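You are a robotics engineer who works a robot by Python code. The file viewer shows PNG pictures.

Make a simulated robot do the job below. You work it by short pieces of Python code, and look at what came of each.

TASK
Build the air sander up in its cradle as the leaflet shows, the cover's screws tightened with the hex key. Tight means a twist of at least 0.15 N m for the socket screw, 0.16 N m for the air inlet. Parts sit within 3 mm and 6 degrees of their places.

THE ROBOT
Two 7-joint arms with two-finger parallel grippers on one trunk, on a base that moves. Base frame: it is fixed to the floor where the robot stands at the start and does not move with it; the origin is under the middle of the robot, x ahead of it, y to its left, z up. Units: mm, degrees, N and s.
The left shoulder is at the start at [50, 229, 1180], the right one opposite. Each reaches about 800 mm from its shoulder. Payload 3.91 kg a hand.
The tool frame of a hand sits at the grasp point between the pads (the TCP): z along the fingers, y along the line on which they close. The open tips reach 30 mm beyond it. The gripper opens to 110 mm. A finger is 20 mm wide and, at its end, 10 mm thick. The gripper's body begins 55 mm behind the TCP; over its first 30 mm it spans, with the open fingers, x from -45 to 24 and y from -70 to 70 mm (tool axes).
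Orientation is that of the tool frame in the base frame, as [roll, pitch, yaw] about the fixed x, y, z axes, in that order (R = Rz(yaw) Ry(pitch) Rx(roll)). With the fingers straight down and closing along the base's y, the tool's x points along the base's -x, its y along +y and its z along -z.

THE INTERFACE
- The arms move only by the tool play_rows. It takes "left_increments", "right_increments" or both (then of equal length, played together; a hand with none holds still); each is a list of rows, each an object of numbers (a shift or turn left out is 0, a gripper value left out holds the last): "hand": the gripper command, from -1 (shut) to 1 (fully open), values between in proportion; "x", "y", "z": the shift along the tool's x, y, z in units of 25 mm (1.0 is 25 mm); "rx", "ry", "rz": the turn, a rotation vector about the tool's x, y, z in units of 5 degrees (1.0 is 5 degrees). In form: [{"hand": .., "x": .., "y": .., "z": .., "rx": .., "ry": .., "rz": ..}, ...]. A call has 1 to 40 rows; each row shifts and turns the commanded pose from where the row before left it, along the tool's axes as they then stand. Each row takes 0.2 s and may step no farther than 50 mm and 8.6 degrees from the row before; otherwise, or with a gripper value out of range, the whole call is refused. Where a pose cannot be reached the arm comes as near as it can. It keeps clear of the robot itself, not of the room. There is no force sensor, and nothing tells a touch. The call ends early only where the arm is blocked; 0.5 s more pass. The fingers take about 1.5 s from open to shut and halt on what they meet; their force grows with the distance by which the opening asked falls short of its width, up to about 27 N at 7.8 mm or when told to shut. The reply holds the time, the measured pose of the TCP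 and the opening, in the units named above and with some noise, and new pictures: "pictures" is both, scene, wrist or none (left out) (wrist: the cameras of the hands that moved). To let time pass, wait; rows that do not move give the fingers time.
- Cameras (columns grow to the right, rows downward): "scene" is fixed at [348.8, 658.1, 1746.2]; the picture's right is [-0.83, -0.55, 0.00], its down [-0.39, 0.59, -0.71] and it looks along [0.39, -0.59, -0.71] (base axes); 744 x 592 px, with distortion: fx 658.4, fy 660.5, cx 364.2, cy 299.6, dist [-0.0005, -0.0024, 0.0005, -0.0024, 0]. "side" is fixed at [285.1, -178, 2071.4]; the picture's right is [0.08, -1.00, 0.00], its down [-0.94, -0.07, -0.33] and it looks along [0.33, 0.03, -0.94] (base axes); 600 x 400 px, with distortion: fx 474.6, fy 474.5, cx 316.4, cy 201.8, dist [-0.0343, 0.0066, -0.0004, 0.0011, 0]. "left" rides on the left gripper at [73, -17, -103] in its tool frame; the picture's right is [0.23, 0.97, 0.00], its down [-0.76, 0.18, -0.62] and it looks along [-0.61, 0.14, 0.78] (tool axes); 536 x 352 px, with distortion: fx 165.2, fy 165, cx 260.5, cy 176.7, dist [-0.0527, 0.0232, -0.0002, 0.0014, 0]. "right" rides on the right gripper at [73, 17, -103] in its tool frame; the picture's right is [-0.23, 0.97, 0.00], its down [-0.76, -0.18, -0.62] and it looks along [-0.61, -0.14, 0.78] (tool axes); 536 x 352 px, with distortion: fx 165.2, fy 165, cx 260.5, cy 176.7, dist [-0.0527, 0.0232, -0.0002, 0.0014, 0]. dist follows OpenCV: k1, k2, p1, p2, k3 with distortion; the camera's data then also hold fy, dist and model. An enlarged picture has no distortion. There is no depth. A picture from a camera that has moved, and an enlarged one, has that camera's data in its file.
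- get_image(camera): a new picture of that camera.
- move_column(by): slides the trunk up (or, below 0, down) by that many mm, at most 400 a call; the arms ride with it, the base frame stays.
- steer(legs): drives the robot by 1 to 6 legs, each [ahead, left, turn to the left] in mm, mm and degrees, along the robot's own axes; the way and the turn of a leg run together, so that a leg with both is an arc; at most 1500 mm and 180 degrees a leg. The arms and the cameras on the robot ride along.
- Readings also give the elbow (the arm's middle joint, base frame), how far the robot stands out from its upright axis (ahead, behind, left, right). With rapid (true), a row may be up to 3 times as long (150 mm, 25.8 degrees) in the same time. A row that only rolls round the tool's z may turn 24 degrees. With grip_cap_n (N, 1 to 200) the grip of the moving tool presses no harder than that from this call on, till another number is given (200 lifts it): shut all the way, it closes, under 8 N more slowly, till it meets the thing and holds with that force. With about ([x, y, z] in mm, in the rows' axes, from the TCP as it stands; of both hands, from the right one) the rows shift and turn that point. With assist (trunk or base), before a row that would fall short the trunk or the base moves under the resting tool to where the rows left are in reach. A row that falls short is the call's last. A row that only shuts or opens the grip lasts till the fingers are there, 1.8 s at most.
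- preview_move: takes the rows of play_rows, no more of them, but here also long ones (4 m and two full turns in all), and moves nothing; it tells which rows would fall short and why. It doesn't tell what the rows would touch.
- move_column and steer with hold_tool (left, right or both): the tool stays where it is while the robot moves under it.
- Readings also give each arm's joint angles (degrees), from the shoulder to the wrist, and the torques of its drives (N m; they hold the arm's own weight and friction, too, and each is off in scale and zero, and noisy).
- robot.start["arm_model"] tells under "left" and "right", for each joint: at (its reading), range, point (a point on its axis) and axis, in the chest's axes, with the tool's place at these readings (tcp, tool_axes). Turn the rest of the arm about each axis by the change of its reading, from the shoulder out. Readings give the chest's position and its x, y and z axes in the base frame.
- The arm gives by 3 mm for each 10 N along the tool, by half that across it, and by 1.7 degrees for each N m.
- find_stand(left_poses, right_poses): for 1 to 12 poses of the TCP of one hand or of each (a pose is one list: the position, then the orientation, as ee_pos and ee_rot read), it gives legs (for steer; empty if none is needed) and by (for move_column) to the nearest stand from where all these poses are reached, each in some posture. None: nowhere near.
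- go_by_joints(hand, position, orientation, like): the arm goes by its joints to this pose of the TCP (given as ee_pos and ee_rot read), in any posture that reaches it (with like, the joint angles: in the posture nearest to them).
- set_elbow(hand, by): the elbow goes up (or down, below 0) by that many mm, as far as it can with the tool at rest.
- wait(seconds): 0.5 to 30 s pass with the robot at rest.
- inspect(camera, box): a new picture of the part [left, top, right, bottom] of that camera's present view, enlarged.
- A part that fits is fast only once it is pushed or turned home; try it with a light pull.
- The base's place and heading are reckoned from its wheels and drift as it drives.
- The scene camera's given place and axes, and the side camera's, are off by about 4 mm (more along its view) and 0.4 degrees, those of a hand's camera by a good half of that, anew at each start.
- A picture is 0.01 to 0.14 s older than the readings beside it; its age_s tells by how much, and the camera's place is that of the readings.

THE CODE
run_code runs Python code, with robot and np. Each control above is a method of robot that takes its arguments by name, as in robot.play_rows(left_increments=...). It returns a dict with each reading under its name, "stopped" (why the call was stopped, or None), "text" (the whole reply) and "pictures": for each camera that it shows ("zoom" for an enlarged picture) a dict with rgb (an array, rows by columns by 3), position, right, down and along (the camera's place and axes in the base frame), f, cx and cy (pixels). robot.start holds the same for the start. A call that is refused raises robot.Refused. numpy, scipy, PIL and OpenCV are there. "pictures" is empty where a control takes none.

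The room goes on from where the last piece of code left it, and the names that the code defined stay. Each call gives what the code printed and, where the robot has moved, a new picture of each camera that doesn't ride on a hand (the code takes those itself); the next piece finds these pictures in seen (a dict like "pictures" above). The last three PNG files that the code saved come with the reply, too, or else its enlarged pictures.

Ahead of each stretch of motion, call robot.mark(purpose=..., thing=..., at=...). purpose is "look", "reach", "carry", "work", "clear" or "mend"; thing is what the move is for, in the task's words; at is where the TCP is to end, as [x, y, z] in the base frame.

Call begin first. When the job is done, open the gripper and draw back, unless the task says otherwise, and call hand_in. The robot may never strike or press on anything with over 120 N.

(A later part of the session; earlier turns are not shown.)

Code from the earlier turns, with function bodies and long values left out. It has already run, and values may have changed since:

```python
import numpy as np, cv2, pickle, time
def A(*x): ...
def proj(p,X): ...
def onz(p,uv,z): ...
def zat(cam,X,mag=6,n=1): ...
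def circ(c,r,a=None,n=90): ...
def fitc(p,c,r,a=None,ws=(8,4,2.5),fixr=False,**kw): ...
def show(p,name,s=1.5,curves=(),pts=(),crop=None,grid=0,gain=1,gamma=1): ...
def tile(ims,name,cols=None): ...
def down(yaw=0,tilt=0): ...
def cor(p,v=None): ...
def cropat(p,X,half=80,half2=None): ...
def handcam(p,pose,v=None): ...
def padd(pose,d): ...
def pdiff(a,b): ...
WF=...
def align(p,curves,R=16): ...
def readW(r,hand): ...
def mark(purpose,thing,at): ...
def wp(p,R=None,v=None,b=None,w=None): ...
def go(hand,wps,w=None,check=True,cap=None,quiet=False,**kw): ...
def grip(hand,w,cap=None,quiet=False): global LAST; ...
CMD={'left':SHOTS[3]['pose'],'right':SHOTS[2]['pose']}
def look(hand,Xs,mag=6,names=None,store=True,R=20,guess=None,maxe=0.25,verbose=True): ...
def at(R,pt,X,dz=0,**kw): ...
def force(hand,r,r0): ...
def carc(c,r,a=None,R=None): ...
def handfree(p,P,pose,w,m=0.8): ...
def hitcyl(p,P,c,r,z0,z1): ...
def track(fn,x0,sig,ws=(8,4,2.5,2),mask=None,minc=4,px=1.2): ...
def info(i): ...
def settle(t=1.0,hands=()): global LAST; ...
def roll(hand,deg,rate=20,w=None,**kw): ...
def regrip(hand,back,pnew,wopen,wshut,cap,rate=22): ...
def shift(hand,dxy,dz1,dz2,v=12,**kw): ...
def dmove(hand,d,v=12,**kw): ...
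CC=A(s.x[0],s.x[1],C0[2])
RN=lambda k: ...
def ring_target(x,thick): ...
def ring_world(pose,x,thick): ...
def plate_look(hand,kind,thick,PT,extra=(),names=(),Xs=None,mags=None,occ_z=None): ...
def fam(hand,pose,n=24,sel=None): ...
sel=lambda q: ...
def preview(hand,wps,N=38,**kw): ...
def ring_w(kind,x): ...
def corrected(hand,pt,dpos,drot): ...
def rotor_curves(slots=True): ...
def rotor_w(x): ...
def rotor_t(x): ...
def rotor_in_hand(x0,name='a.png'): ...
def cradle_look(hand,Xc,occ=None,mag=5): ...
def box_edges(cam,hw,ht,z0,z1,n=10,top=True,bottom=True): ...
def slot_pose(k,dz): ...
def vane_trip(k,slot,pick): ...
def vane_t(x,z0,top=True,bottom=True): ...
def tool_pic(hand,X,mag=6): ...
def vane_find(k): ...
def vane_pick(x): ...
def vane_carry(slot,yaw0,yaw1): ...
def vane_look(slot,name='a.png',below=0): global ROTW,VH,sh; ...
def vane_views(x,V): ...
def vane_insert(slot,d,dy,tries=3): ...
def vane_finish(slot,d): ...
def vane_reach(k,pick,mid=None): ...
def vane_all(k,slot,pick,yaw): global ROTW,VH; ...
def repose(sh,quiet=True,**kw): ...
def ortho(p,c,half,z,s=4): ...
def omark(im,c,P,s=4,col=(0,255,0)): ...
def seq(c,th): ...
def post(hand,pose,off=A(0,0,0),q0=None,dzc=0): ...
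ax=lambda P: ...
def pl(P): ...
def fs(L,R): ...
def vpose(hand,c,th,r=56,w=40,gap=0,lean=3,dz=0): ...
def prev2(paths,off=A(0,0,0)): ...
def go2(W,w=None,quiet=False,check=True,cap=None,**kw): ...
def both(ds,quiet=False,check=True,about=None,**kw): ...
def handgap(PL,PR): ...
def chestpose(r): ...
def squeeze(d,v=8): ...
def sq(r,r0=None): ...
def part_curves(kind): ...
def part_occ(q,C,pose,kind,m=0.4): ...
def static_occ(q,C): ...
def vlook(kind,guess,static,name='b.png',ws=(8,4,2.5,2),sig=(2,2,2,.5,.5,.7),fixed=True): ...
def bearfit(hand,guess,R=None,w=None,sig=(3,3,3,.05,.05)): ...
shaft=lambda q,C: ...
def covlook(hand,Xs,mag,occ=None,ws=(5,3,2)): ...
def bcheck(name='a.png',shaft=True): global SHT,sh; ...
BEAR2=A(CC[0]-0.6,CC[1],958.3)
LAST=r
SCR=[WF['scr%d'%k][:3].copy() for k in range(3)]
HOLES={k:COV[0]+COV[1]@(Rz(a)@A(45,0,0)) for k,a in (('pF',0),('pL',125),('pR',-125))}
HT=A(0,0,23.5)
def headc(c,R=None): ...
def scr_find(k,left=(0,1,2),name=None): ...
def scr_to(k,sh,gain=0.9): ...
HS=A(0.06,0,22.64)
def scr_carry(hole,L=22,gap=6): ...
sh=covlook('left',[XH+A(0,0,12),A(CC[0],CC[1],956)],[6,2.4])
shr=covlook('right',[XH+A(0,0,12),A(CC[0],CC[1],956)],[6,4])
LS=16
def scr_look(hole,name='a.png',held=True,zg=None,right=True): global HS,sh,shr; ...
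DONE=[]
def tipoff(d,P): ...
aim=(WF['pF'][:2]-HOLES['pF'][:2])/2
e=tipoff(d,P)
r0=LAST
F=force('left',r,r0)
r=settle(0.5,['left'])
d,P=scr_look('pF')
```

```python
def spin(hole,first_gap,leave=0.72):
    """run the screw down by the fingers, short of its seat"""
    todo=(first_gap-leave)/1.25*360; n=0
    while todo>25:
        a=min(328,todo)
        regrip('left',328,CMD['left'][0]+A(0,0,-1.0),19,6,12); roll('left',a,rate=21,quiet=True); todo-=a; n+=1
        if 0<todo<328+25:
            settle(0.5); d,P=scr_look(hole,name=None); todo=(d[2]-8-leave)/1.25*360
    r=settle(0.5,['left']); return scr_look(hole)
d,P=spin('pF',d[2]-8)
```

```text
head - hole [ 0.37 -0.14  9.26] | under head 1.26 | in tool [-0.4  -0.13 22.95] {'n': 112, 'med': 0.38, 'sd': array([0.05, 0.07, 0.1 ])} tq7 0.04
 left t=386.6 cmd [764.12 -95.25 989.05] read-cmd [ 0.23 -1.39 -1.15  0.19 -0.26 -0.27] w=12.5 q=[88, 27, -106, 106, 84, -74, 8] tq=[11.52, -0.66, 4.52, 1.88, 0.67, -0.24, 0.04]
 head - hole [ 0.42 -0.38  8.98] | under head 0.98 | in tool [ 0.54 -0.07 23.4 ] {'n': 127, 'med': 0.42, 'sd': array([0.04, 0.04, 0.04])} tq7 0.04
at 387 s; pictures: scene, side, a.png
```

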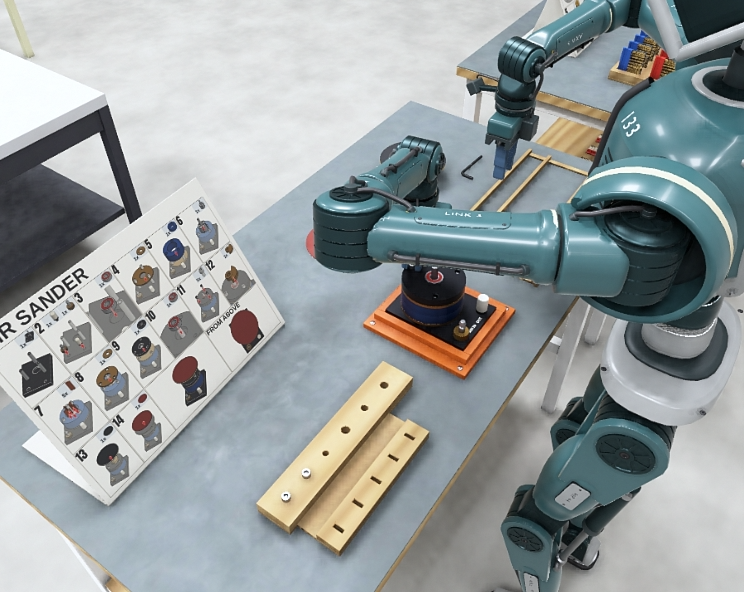

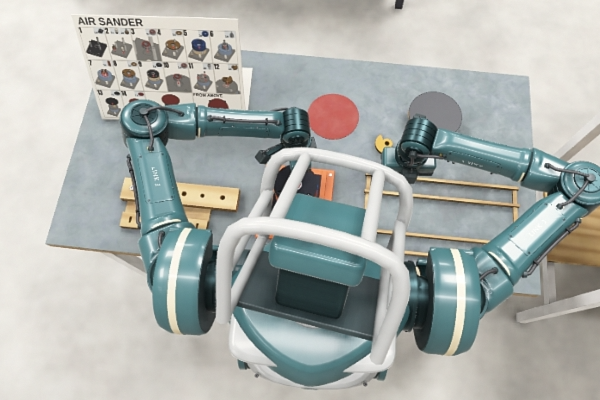

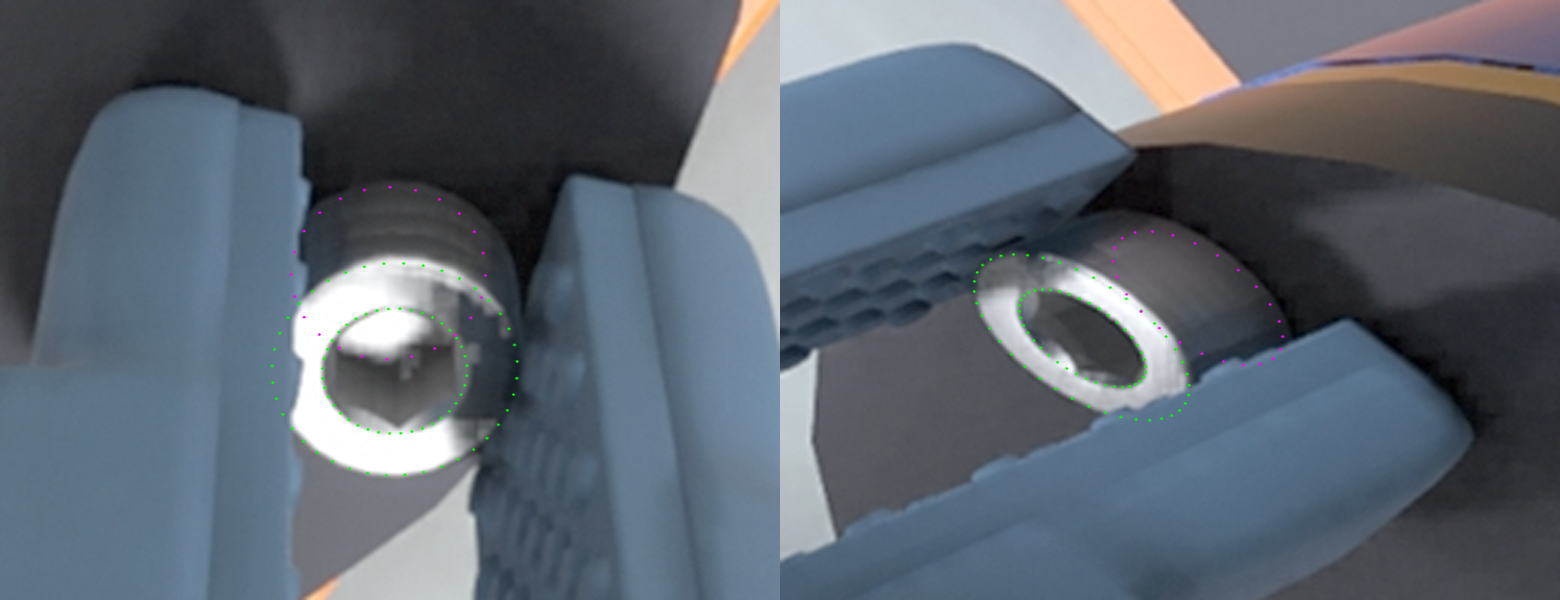

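```python
DONE.append('pF')
def scr_reach(k,yaw=0):
    Rv=down(yaw); p,R=CMD['left']
    mark('clear','socket screw',p+A(0,0,45)); grip('left',24,cap=200,quiet=True)
    mark('reach','socket screw',SCR[k]-Rv@HT)
    W=[wp(A(p[0],p[1],1040),R,v=100,b=25),at(Rv,HT,SCR[k],110,b=55,w=26),at(Rv,HT,SCR[k],26,v=70,b=4),at(Rv,HT,SCR[k],8,v=22)]
    t=prev2({'left':[(w['p'],w['R']) for w in W]+[(SCR[k]+A(0,0,130),Rv),(A(694,-57,1030),down(70)),(A(692,-130,985),down(67))]})
    if 'every' not in t: print(t); return None
    go('left',W,v=170,acc=200,quiet=True); return settle(0.5,['left'])
r=scr_reach(1)
if r:
    sh=scr_find(1,left=(1,2),name='a.png')
    s2=look('left',[SCR[0]-A(0,0,8)],mag=6,names=[],store=False,verbose=False,guess=sh['pose'])
    print(fitc(s2['q'][0],SCR[0]-A(0,0,8),4.8,ws=(6,3,2))[:3]); show(s2['q'][0],'b.png',1.5,curves=[circ(SCR[0]-A(0,0,8),4.8,n=20)])
```

```text
left t=393.3 cmd [700.36 301.19 922.79] read-cmd [ 0.64 -0.17  1.61  0.3   0.1   0.11] w=26.6 q=[78, 86, -108, 102, 82, -61, 19] tq=[6.0, 2.47, 4.48, 0.83, 0.04, -0.02, 0.08]
 screws {'n': 143, 'good': 139, 'med': 0.41, 'sd': array([0.12, 0.07, 0.2 , 0.09, 0.1 , 0.07])} seen-read [-0.27 -0.17 -0.02] seen-cmd [ 0.94 -0.35  1.31  0.2   0.1   0.16] head in tool [ 0.88  0.24 32.82]
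(array([698.8 , 256.32, 883.28]), np.float64(4.481668569445425), np.float64(0.013504414876221737))
at 393 s; pictures: scene, side, a.png, b.png
```

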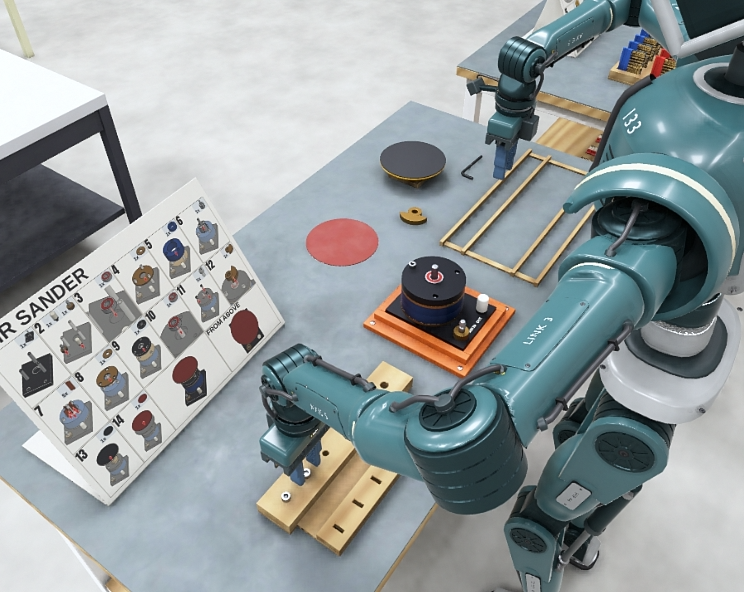

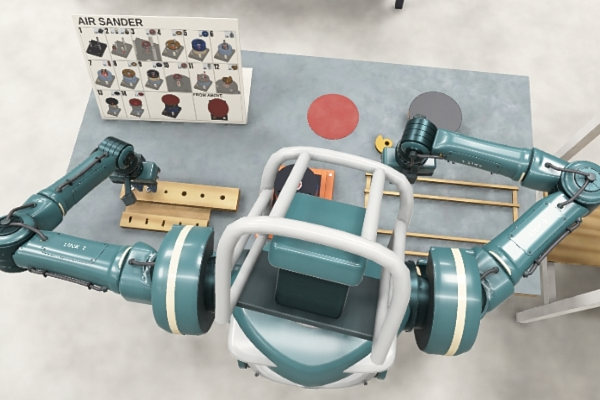

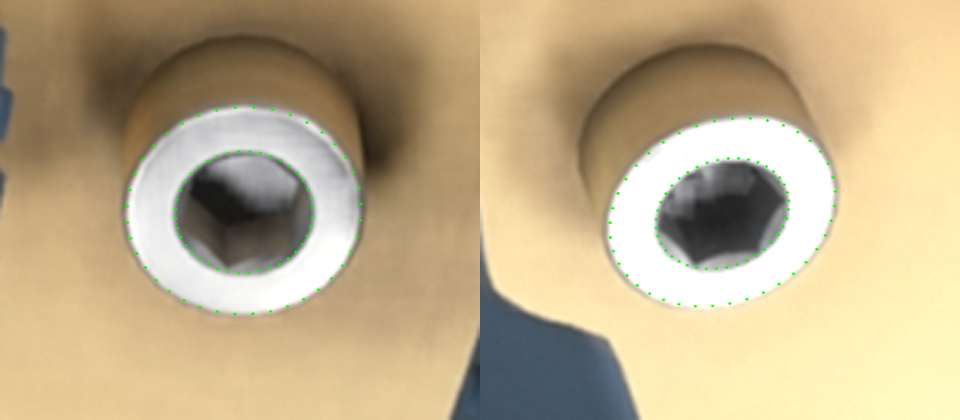

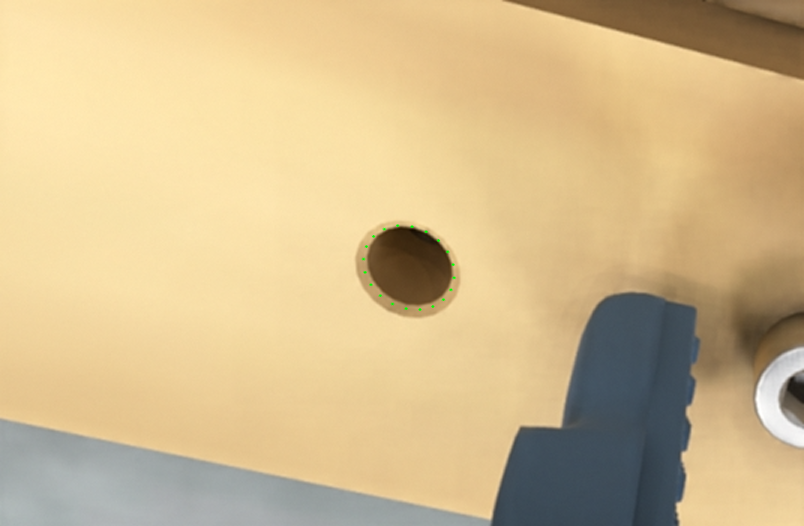

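```python
def scr_bring(k,hole,sh,left):
    global HS,r0
    scr_to(k,sh); s=scr_find(k,left=left); t=s['pose'][1].T@(SCR[k]-s['pose'][0])
    if abs(t[0])>1.2 or abs(t[1])>2 or not 22<t[2]<25.5: print('odd',t); return None
    r=grip('left',0,cap=200,quiet=True); print('w',r['left_width'])
    if not 10.5<r['left_width']<13: return None
    HS=A(t[0],-.1,t[2]); scr_carry(hole,L=16,gap=6)
    aim=(WF[hole][:2]-HOLES[hole][:2])/2
    d,P=scr_look(hole,name=None); e=tipoff(d,P); print('tip',e,aim)
    shift('left',-(e[:2]-aim)*0.75,2,e[2]-1.8,v=10,quiet=True); settle(0.5)
    d,P=scr_look(hole); e=tipoff(d,P); print('tip',e); r0=LAST
    return d,e[:2]-aim
res=scr_bring(1,'pR',sh,(1,2))
```

```text
screws {'n': 129, 'good': 124, 'med': 0.43, 'sd': array([0.13, 0.06, 0.2 , 0.09, 0.1 , 0.07])} seen-read [-0.    0.66  0.69] seen-cmd [0.26 0.75 1.58 0.19 0.1  0.16] head in tool [-0.58 -1.08 23.76]
w 11.5
 left t=402.4 cmd [ 691.75 -131.07 1009.99] read-cmd [-1.21 -1.67  2.11  0.24 -0.21 -0.09] w=11.5 q=[81, 24, -98, 118, 77, -84, 162] tq=[11.16, -0.32, 4.89, 1.42, 0.05, 0.02, 0.07]
 head - hole [-1.65 -0.61 30.76] | under head 22.76 | in tool [-0.53 -0.19 23.54] {'n': 72, 'med': 0.57, 'sd': array([0.05, 0.15, 0.24])} tq7 0.07
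tip [-1.57 -0.52  6.76] [ 0.31 -0.05]
 head - hole [ 1.14 -0.49 24.23] | under head 16.23 | in tool [-0.79 -0.2  23.88] {'n': 75, 'med': 0.56, 'sd': array([0.05, 0.15, 0.23])} tq7 0.08
tip [ 1.19 -0.41  0.23]
at 404 s; pictures: scene, side, a.png
```

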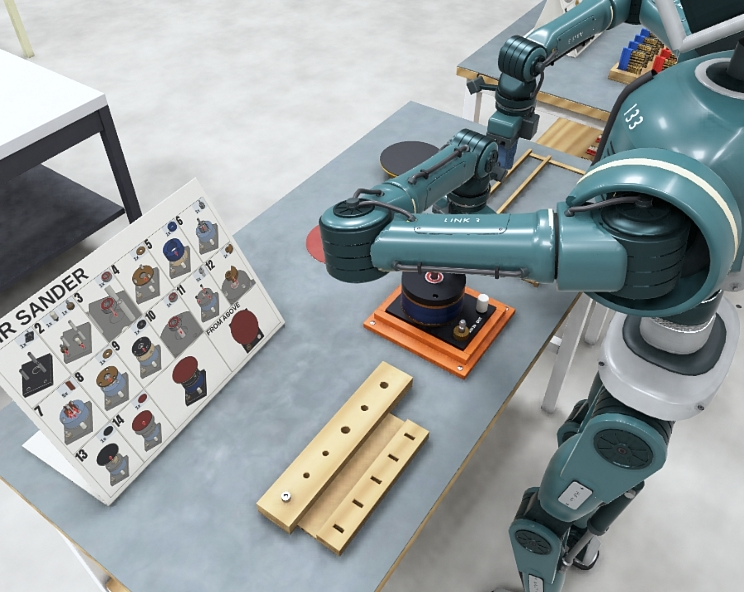

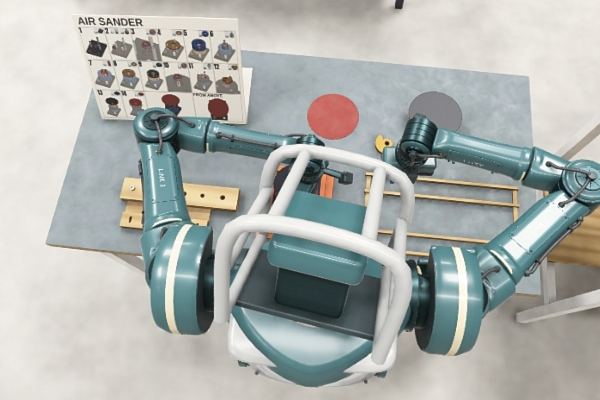

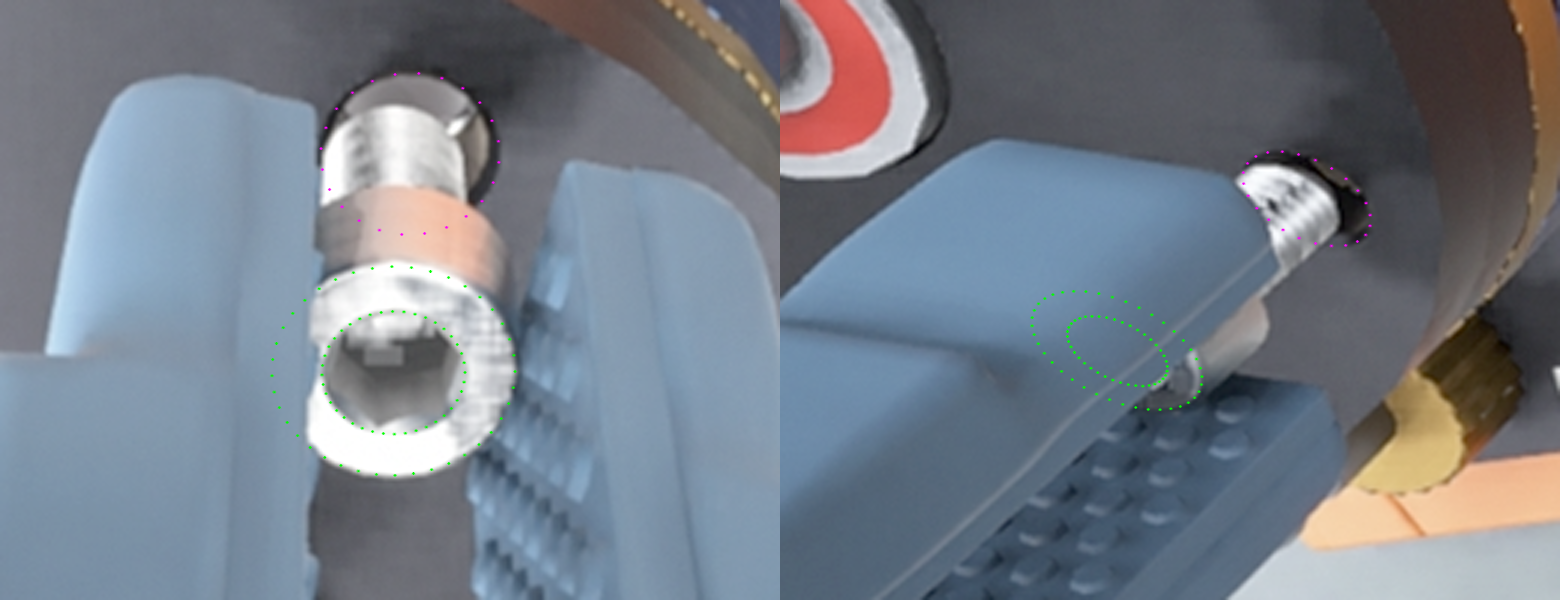

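```python
def scr_sink(hole,d,e,gain=0.35):
    r=shift('left',-e*gain,0.4,d[2]-8-4.6+1.0,v=10,quiet=True); r=settle(0.5); F=force('left',r,r0); print('F',F); d,P=scr_look(hole); return d,F
d,F=scr_sink('pR',*res)
```

```text
F [-1.47 -2.71  1.27]
 head - hole [ 0.13 -0.23 12.52] | under head 4.52 | in tool [-0.93 -0.1  24.35] {'n': 71, 'med': 0.52, 'sd': array([0.05, 0.19, 0.31])} tq7 0.03
at 406 s; pictures: scene, side, a.png
```

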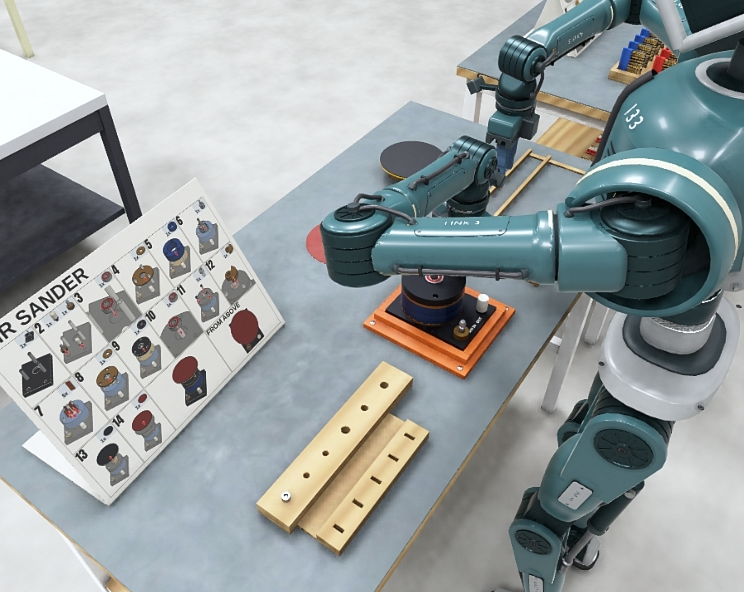

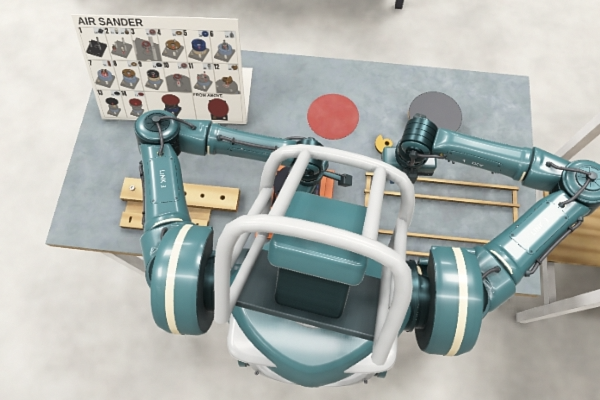

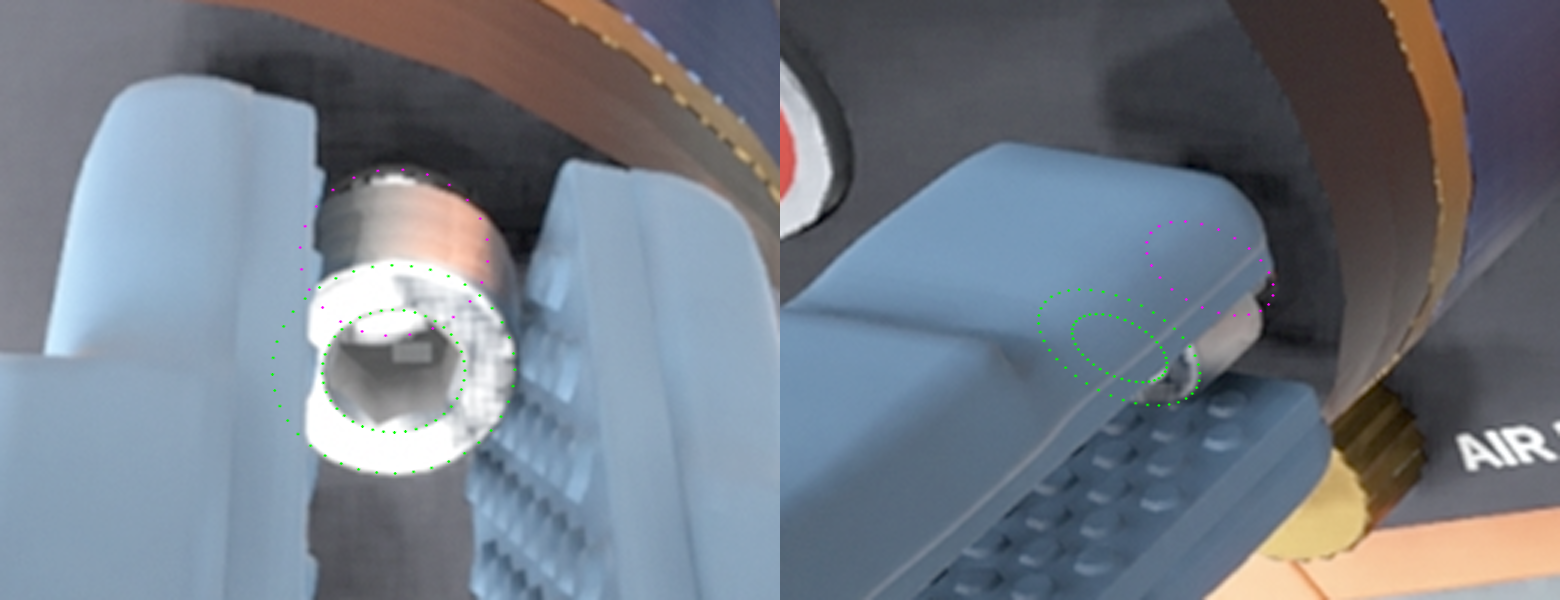

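```python
mark('work','socket screw',CMD['left'][0])
dmove('left',(0,0,-0.6),v=4,quiet=True)
r=roll('left',328,rate=21,quiet=True); r=settle(0.5,['left']); print('F',force('left',r,r0)); d,P=scr_look('pR')
```

```text
left t=411.0 cmd [ 692.86 -130.59  991.79] read-cmd [-0.22 -1.44  1.01  0.14 -0.28 -0.39] w=11.5 q=[97, 19, -116, 116, 85, -66, -164] tq=[9.28, -0.66, 2.73, 1.88, 0.54, -0.02, 0.1]
F [ 2.08 -0.84  6.03]
 head - hole [ 0.15 -0.32 11.45] | under head 3.45 | in tool [-0.86 -0.11 24.32] {'n': 122, 'med': 0.4, 'sd': array([0.06, 0.11, 0.14])} tq7 0.1
at 411 s; pictures: scene, side, a.png
```

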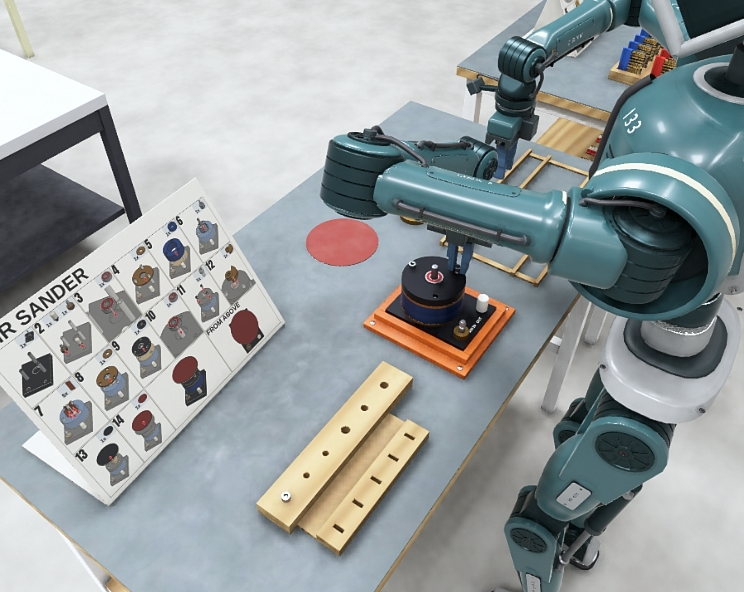

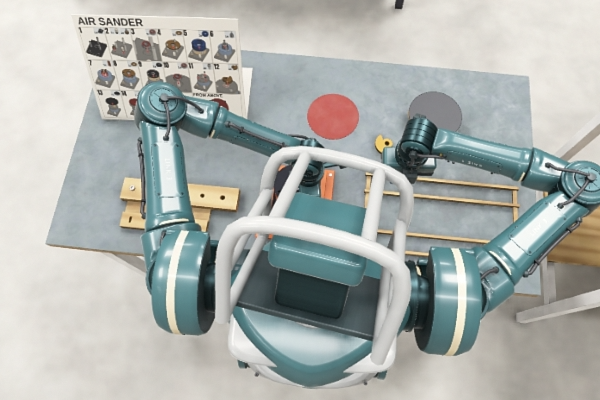

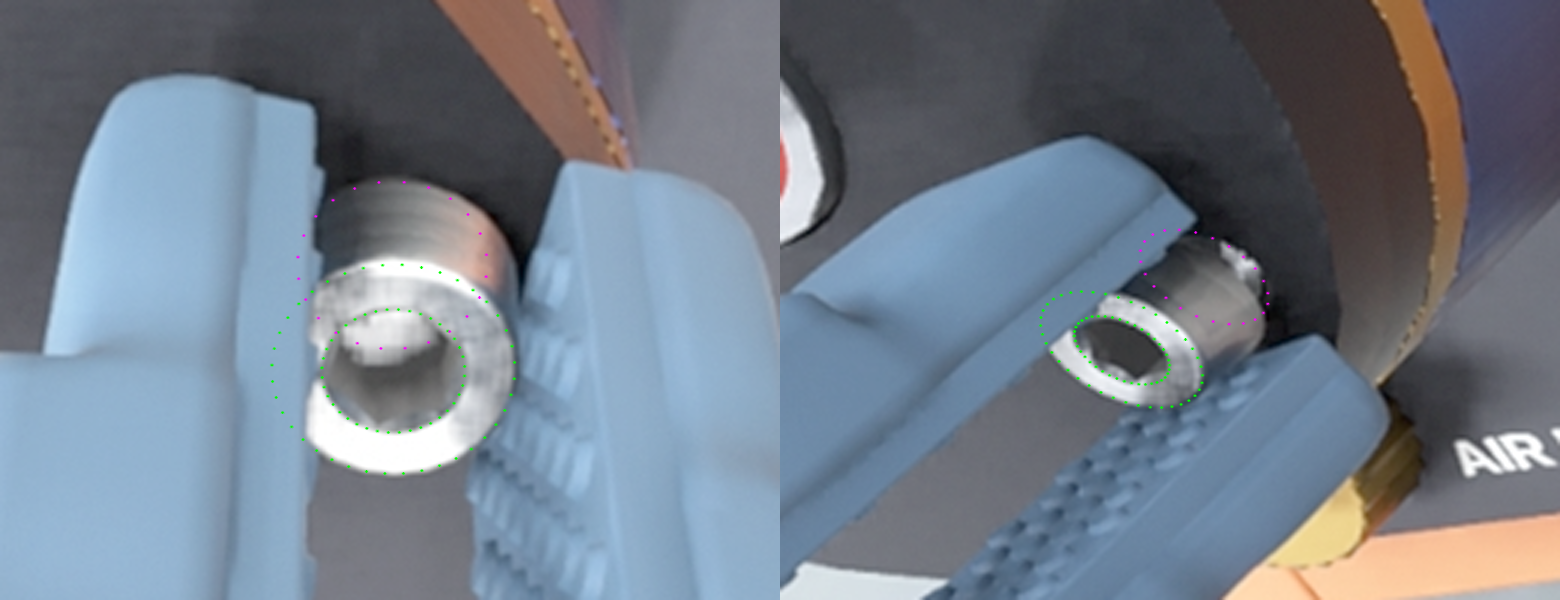

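```python
d,P=spin('pR',d[2]-8,leave=0.66)
```

```text
head - hole [ 0.22 -0.33  9.16] | under head 1.16 | in tool [ 0.28 -0.25 24.23] {'n': 126, 'med': 0.43, 'sd': array([0.06, 0.11, 0.15])} tq7 0.08
 left t=439.0 cmd [ 692.86 -130.59  988.79] read-cmd [-0.53  0.06  0.01  0.34 -0.13 -0.18] w=12.0 q=[87, 22, -107, 116, 79, -75, 19] tq=[10.22, -1.46, 3.53, 2.06, 0.39, 0.1, 0.12]
 head - hole [ 0.14 -0.37  8.75] | under head 0.75 | in tool [-0.55 -0.22 24.36] {'n': 133, 'med': 0.32, 'sd': array([0.04, 0.04, 0.05])} tq7 0.12
at 439 s; pictures: scene, side, a.png
```

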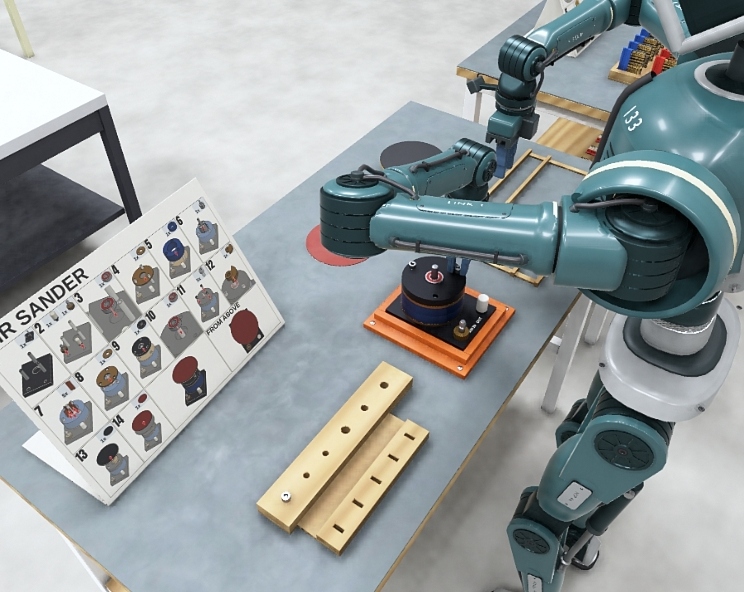

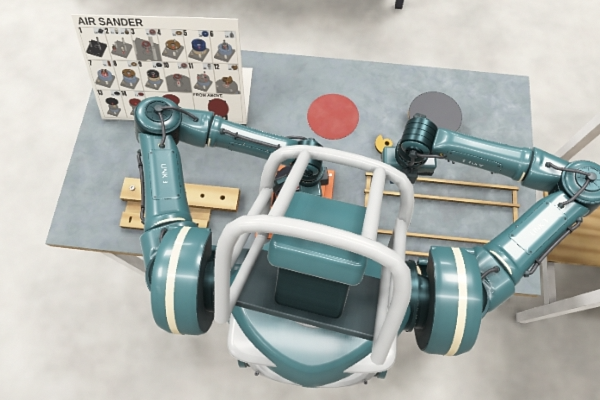

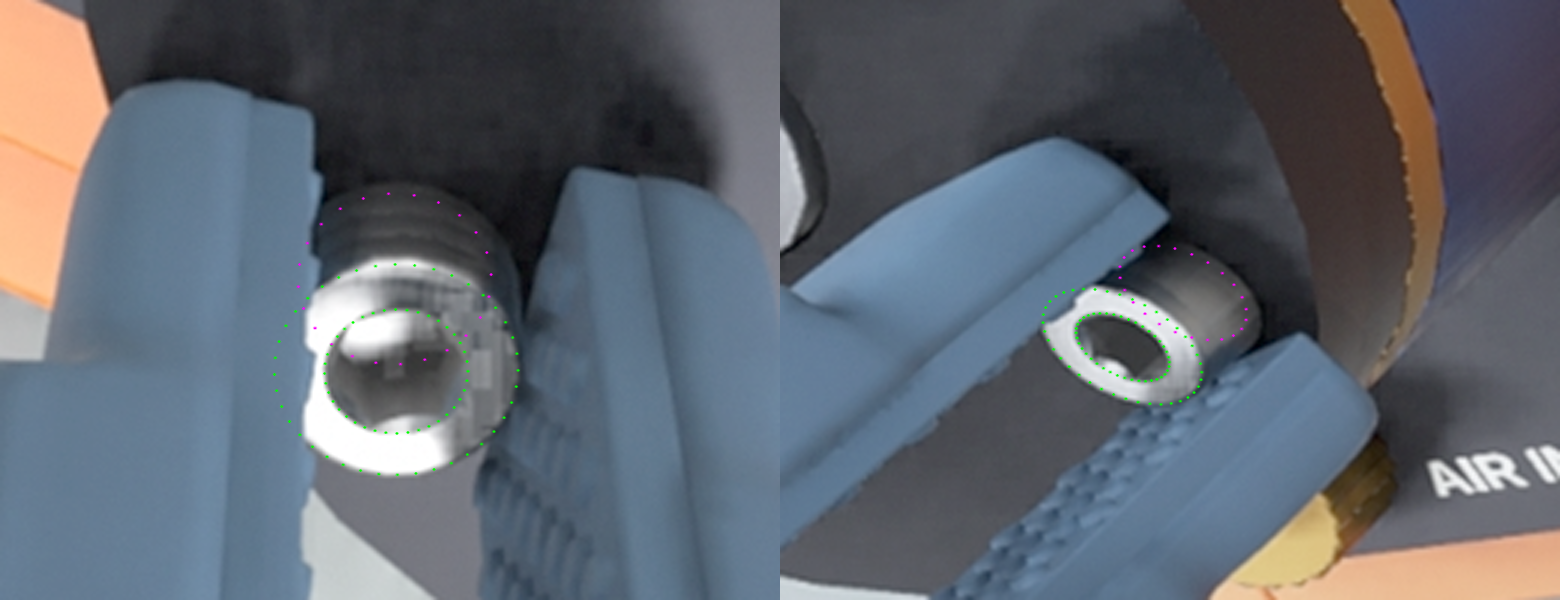

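```python
DONE.append('pR')
def scr_find(k,left=(2,),name=None):
    cs=[SCR[2],SCR[1]-A(0,0,8.4),SCR[0]-A(0,0,8.4)]
    sh=look('left',cs,mag=6,names=[],store=False,verbose=False); p0=sh['pose']; w=LAST['left_width']
    q=handcam(sh['ps'][0],p0); d=align(q,[circ(SCR[k],6.22,n=40),circ(SCR[k],3.66,n=40)],22)
    c=onz(q,proj(q,SCR[k])[0]+d,SCR[k][2]); p0=(p0[0]-(c-SCR[k]),p0[1])
    Cs=[headc(cs[0])]+[carc(c,4.47,np.arange(0,360,12.)) for c in cs[1:]]
    x,i=track(lambda x:[(handcam(p,padd(p0,x)),C[handfree(handcam(p,p0),C,p0,w)]) for p,C in zip(sh['ps'],Cs)],np.zeros(6),[2,2,1.2,.1,.1,.1],(5,3,2))
    P=padd(p0,x); print(' screws',info(i),'seen-read',pdiff(P,sh['pose'])[:3],'seen-cmd',pdiff(P,CMD['left']),'head in tool',P[1].T@(SCR[k]-P[0]))
    sh['pose']=P; sh['q']=[handcam(p,P) for p in sh['ps']]
    return sh
r=scr_reach(2)
if r:
    sh=scr_find(2); t=sh['pose'][1].T@(SCR[2]-sh['pose'][0])
    if np.abs(t[:2]).max()<4 and 28<t[2]<36: res=scr_bring(2,'pL',sh,(2,))
```

```text
left t=446.1 cmd [701.58 346.19 922.77] read-cmd [-0.92 -0.07  2.53  0.1  -0.   -0.19] w=26.1 q=[80, 86, -111, 94, 86, -59, 9] tq=[5.64, 2.12, 4.49, 0.56, 0.04, -0.06, 0.07]
 screws {'n': 139, 'good': 129, 'med': 0.25, 'sd': array([0.11, 0.07, 0.16, 0.09, 0.1 , 0.06])} seen-read [-0.69  0.58 -0.23] seen-cmd [-0.98  1.32  1.73  0.01  0.05 -0.2 ] head in tool [-1.02 -1.32 33.23]
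 screws {'n': 139, 'good': 128, 'med': 0.31, 'sd': array([0.1 , 0.06, 0.14, 0.08, 0.1 , 0.06])} seen-read [ 0.21  0.2  -0.3 ] seen-cmd [-0.76  0.45  1.33  0.04  0.12 -0.17] head in tool [ 0.09  0.72 23.1 ]
w 11.7
 left t=454.7 cmd [ 694.28  -56.75 1009.48] read-cmd [ 0.45 -1.37  0.82  0.05  0.19 -0.09] w=11.7 q=[83, 39, -100, 124, 77, -81, 162] tq=[10.95, 0.15, 4.54, 1.58, 0.05, 0.01, 0.08]
 head - hole [-0.86 -0.35 30.33] | under head 22.33 | in tool [-0.01 -0.19 23.11] {'n': 96, 'med': 0.79, 'sd': array([0.05, 0.11, 0.14])} tq7 0.08
tip [-0.97 -0.31  6.33] [ 0.12 -0.03]
 head - hole [-0.36 -0.36 24.93] | under head 16.93 | in tool [ 0.2  -0.27 23.07] {'n': 87, 'med': 0.59, 'sd': array([0.05, 0.12, 0.15])} tq7 0.07
tip [-0.43 -0.34  0.93]
at 456 s; pictures: scene, side, a.png
```

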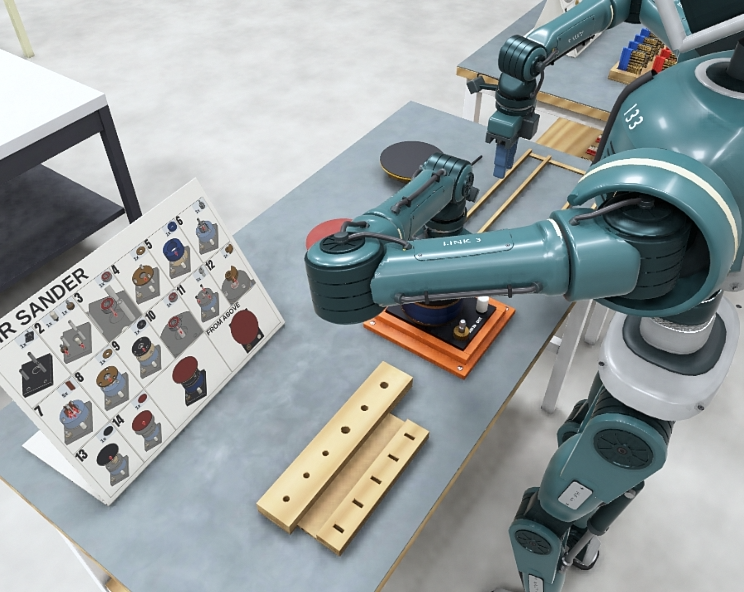

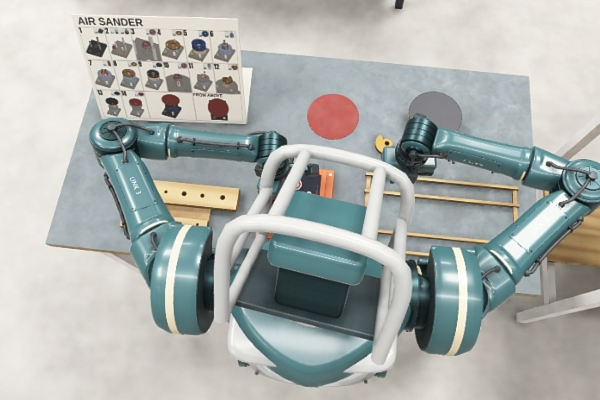

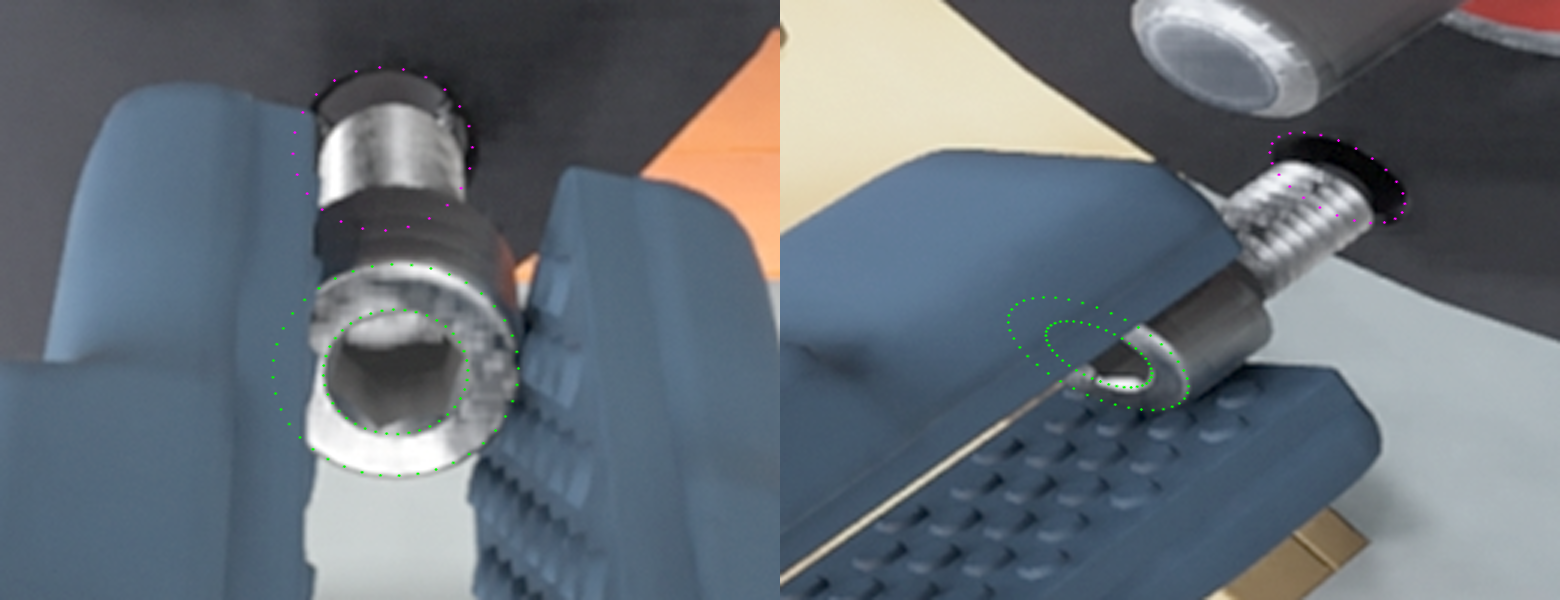

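```python
d,F=scr_sink('pL',res[0]+A(0,0,0.3),res[1])
if d[2]-8<5.2:
    mark('work','socket screw',CMD['left'][0])
    r=roll('left',326,rate=21,quiet=True); r=settle(0.5,['left']); print('F',force('left',r,r0)); d,P=scr_look('pL')
```

```text
F [0.01 0.36 5.54]
 head - hole [ 0.25 -0.27 12.66] | under head 4.66 | in tool [ 0.3  -0.26 23.08] {'n': 87, 'med': 0.72, 'sd': array([0.05, 0.13, 0.16])} tq7 0.05
 left t=462.8 cmd [695.29 -56.43 991.32] read-cmd [-0.45 -1.49  0.08 -0.13 -0.25 -0.49] w=11.6 q=[100, 32, -123, 123, 82, -62, -160] tq=[10.12, -0.2, 2.93, 1.57, 0.3, -0.44, 0.1]
F [ 1.09 -2.51  1.95]
 head - hole [ 0.15 -0.23 11.45] | under head 3.45 | in tool [ 0.23 -0.07 23.19] {'n': 134, 'med': 0.6, 'sd': array([0.06, 0.09, 0.1 ])} tq7 0.1
at 463 s; pictures: scene, side, a.png
```

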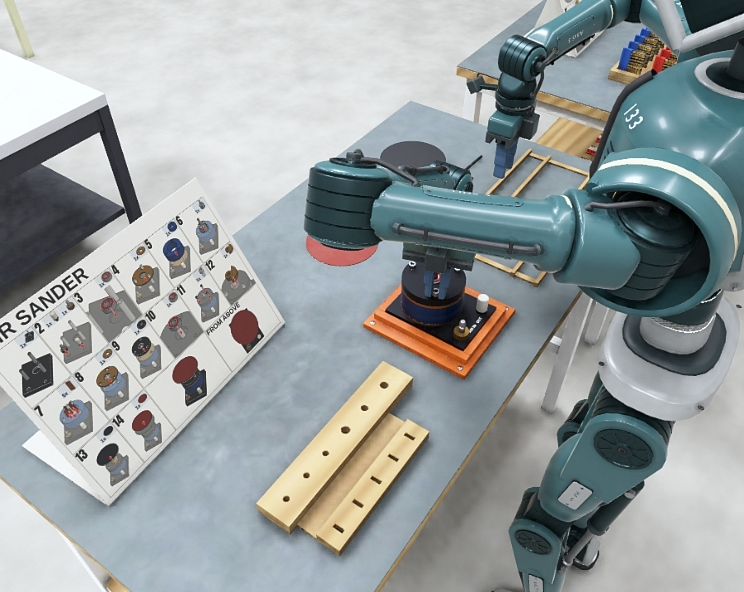

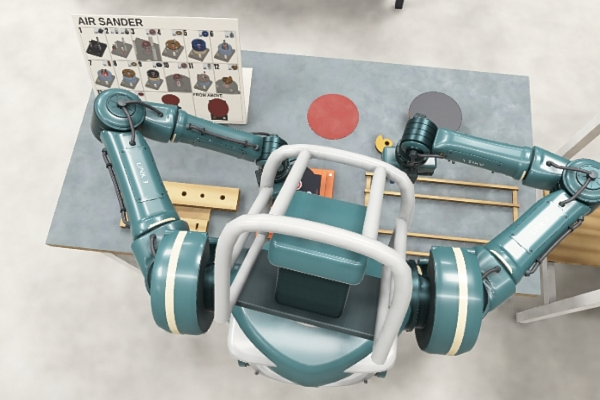

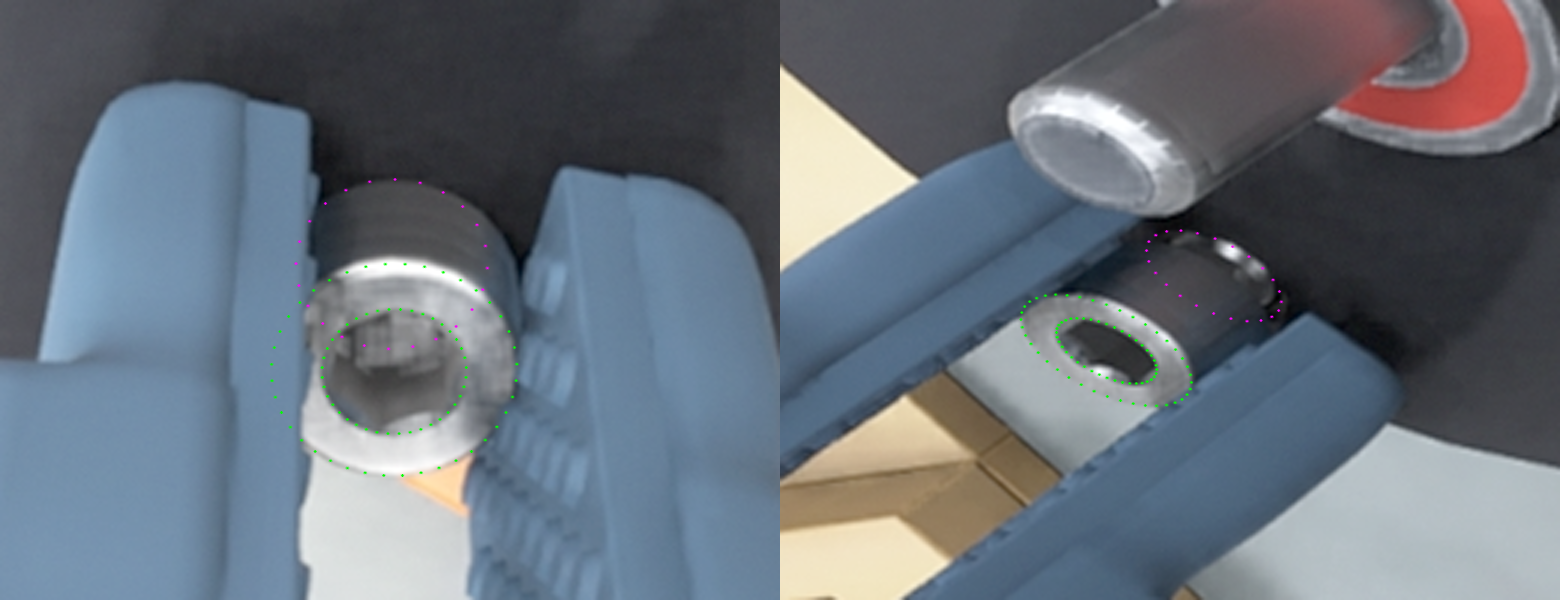

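```python
def spin(hole,first_gap,leave=0.72,S=325):
    todo=(first_gap-leave)/1.25*360
    while todo>25:
        a=min(S,todo)
        regrip('left',S,CMD['left'][0]+A(0,0,-1.0),19,6,12); roll('left',a,rate=21,quiet=True); todo-=a
        if 0<todo<S+25:
            settle(0.5); d,P=scr_look(hole,name=None); todo=(d[2]-8-leave)/1.25*360
    r=settle(0.5,['left']); return scr_look(hole,name=None)
d,P=spin('pL',d[2]-8,leave=0.64); DONE.append('pL')
KC=A(872,-570,862)
pc=cor(zat('scene',KC,6,n=3)); ps=cor(zat('side',KC,6,n=3)); shr=covlook('right',[A(CC[0],CC[1],956),KC],[4,4],occ=lambda q,C:~handfree(q,C,P,12,1.5))
KP=[pc,ps,shr['q'][1]]
tile([ortho(q,KC,70,865.3,4.5) for q in KP],'a.png')
tile([show(q,None,1.2,gamma=.8) for q in (pc,shr['q'][1])],'b.png')
```

```text
head - hole [ 0.1  -0.22  9.24] | under head 1.24 | in tool [-0.3  -0.17 22.46] {'n': 142, 'med': 0.52, 'sd': array([0.05, 0.09, 0.1 ])} tq7 0.08
 left t=489.7 cmd [695.29 -56.43 988.32] read-cmd [-0.56 -0.29 -0.62  0.33  0.15 -0.24] w=12.1 q=[93, 35, -114, 123, 79, -70, -11] tq=[9.68, 0.17, 2.95, 1.51, 0.24, -0.45, 0.13]
 head - hole [ 0.19 -0.16  8.58] | under head 0.58 | in tool [-0.02 -0.16 22.31] {'n': 106, 'med': 0.49, 'sd': array([0.04, 0.05, 0.06])} tq7 0.13
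at 490 s; pictures: scene, side, a.png, b.png
```

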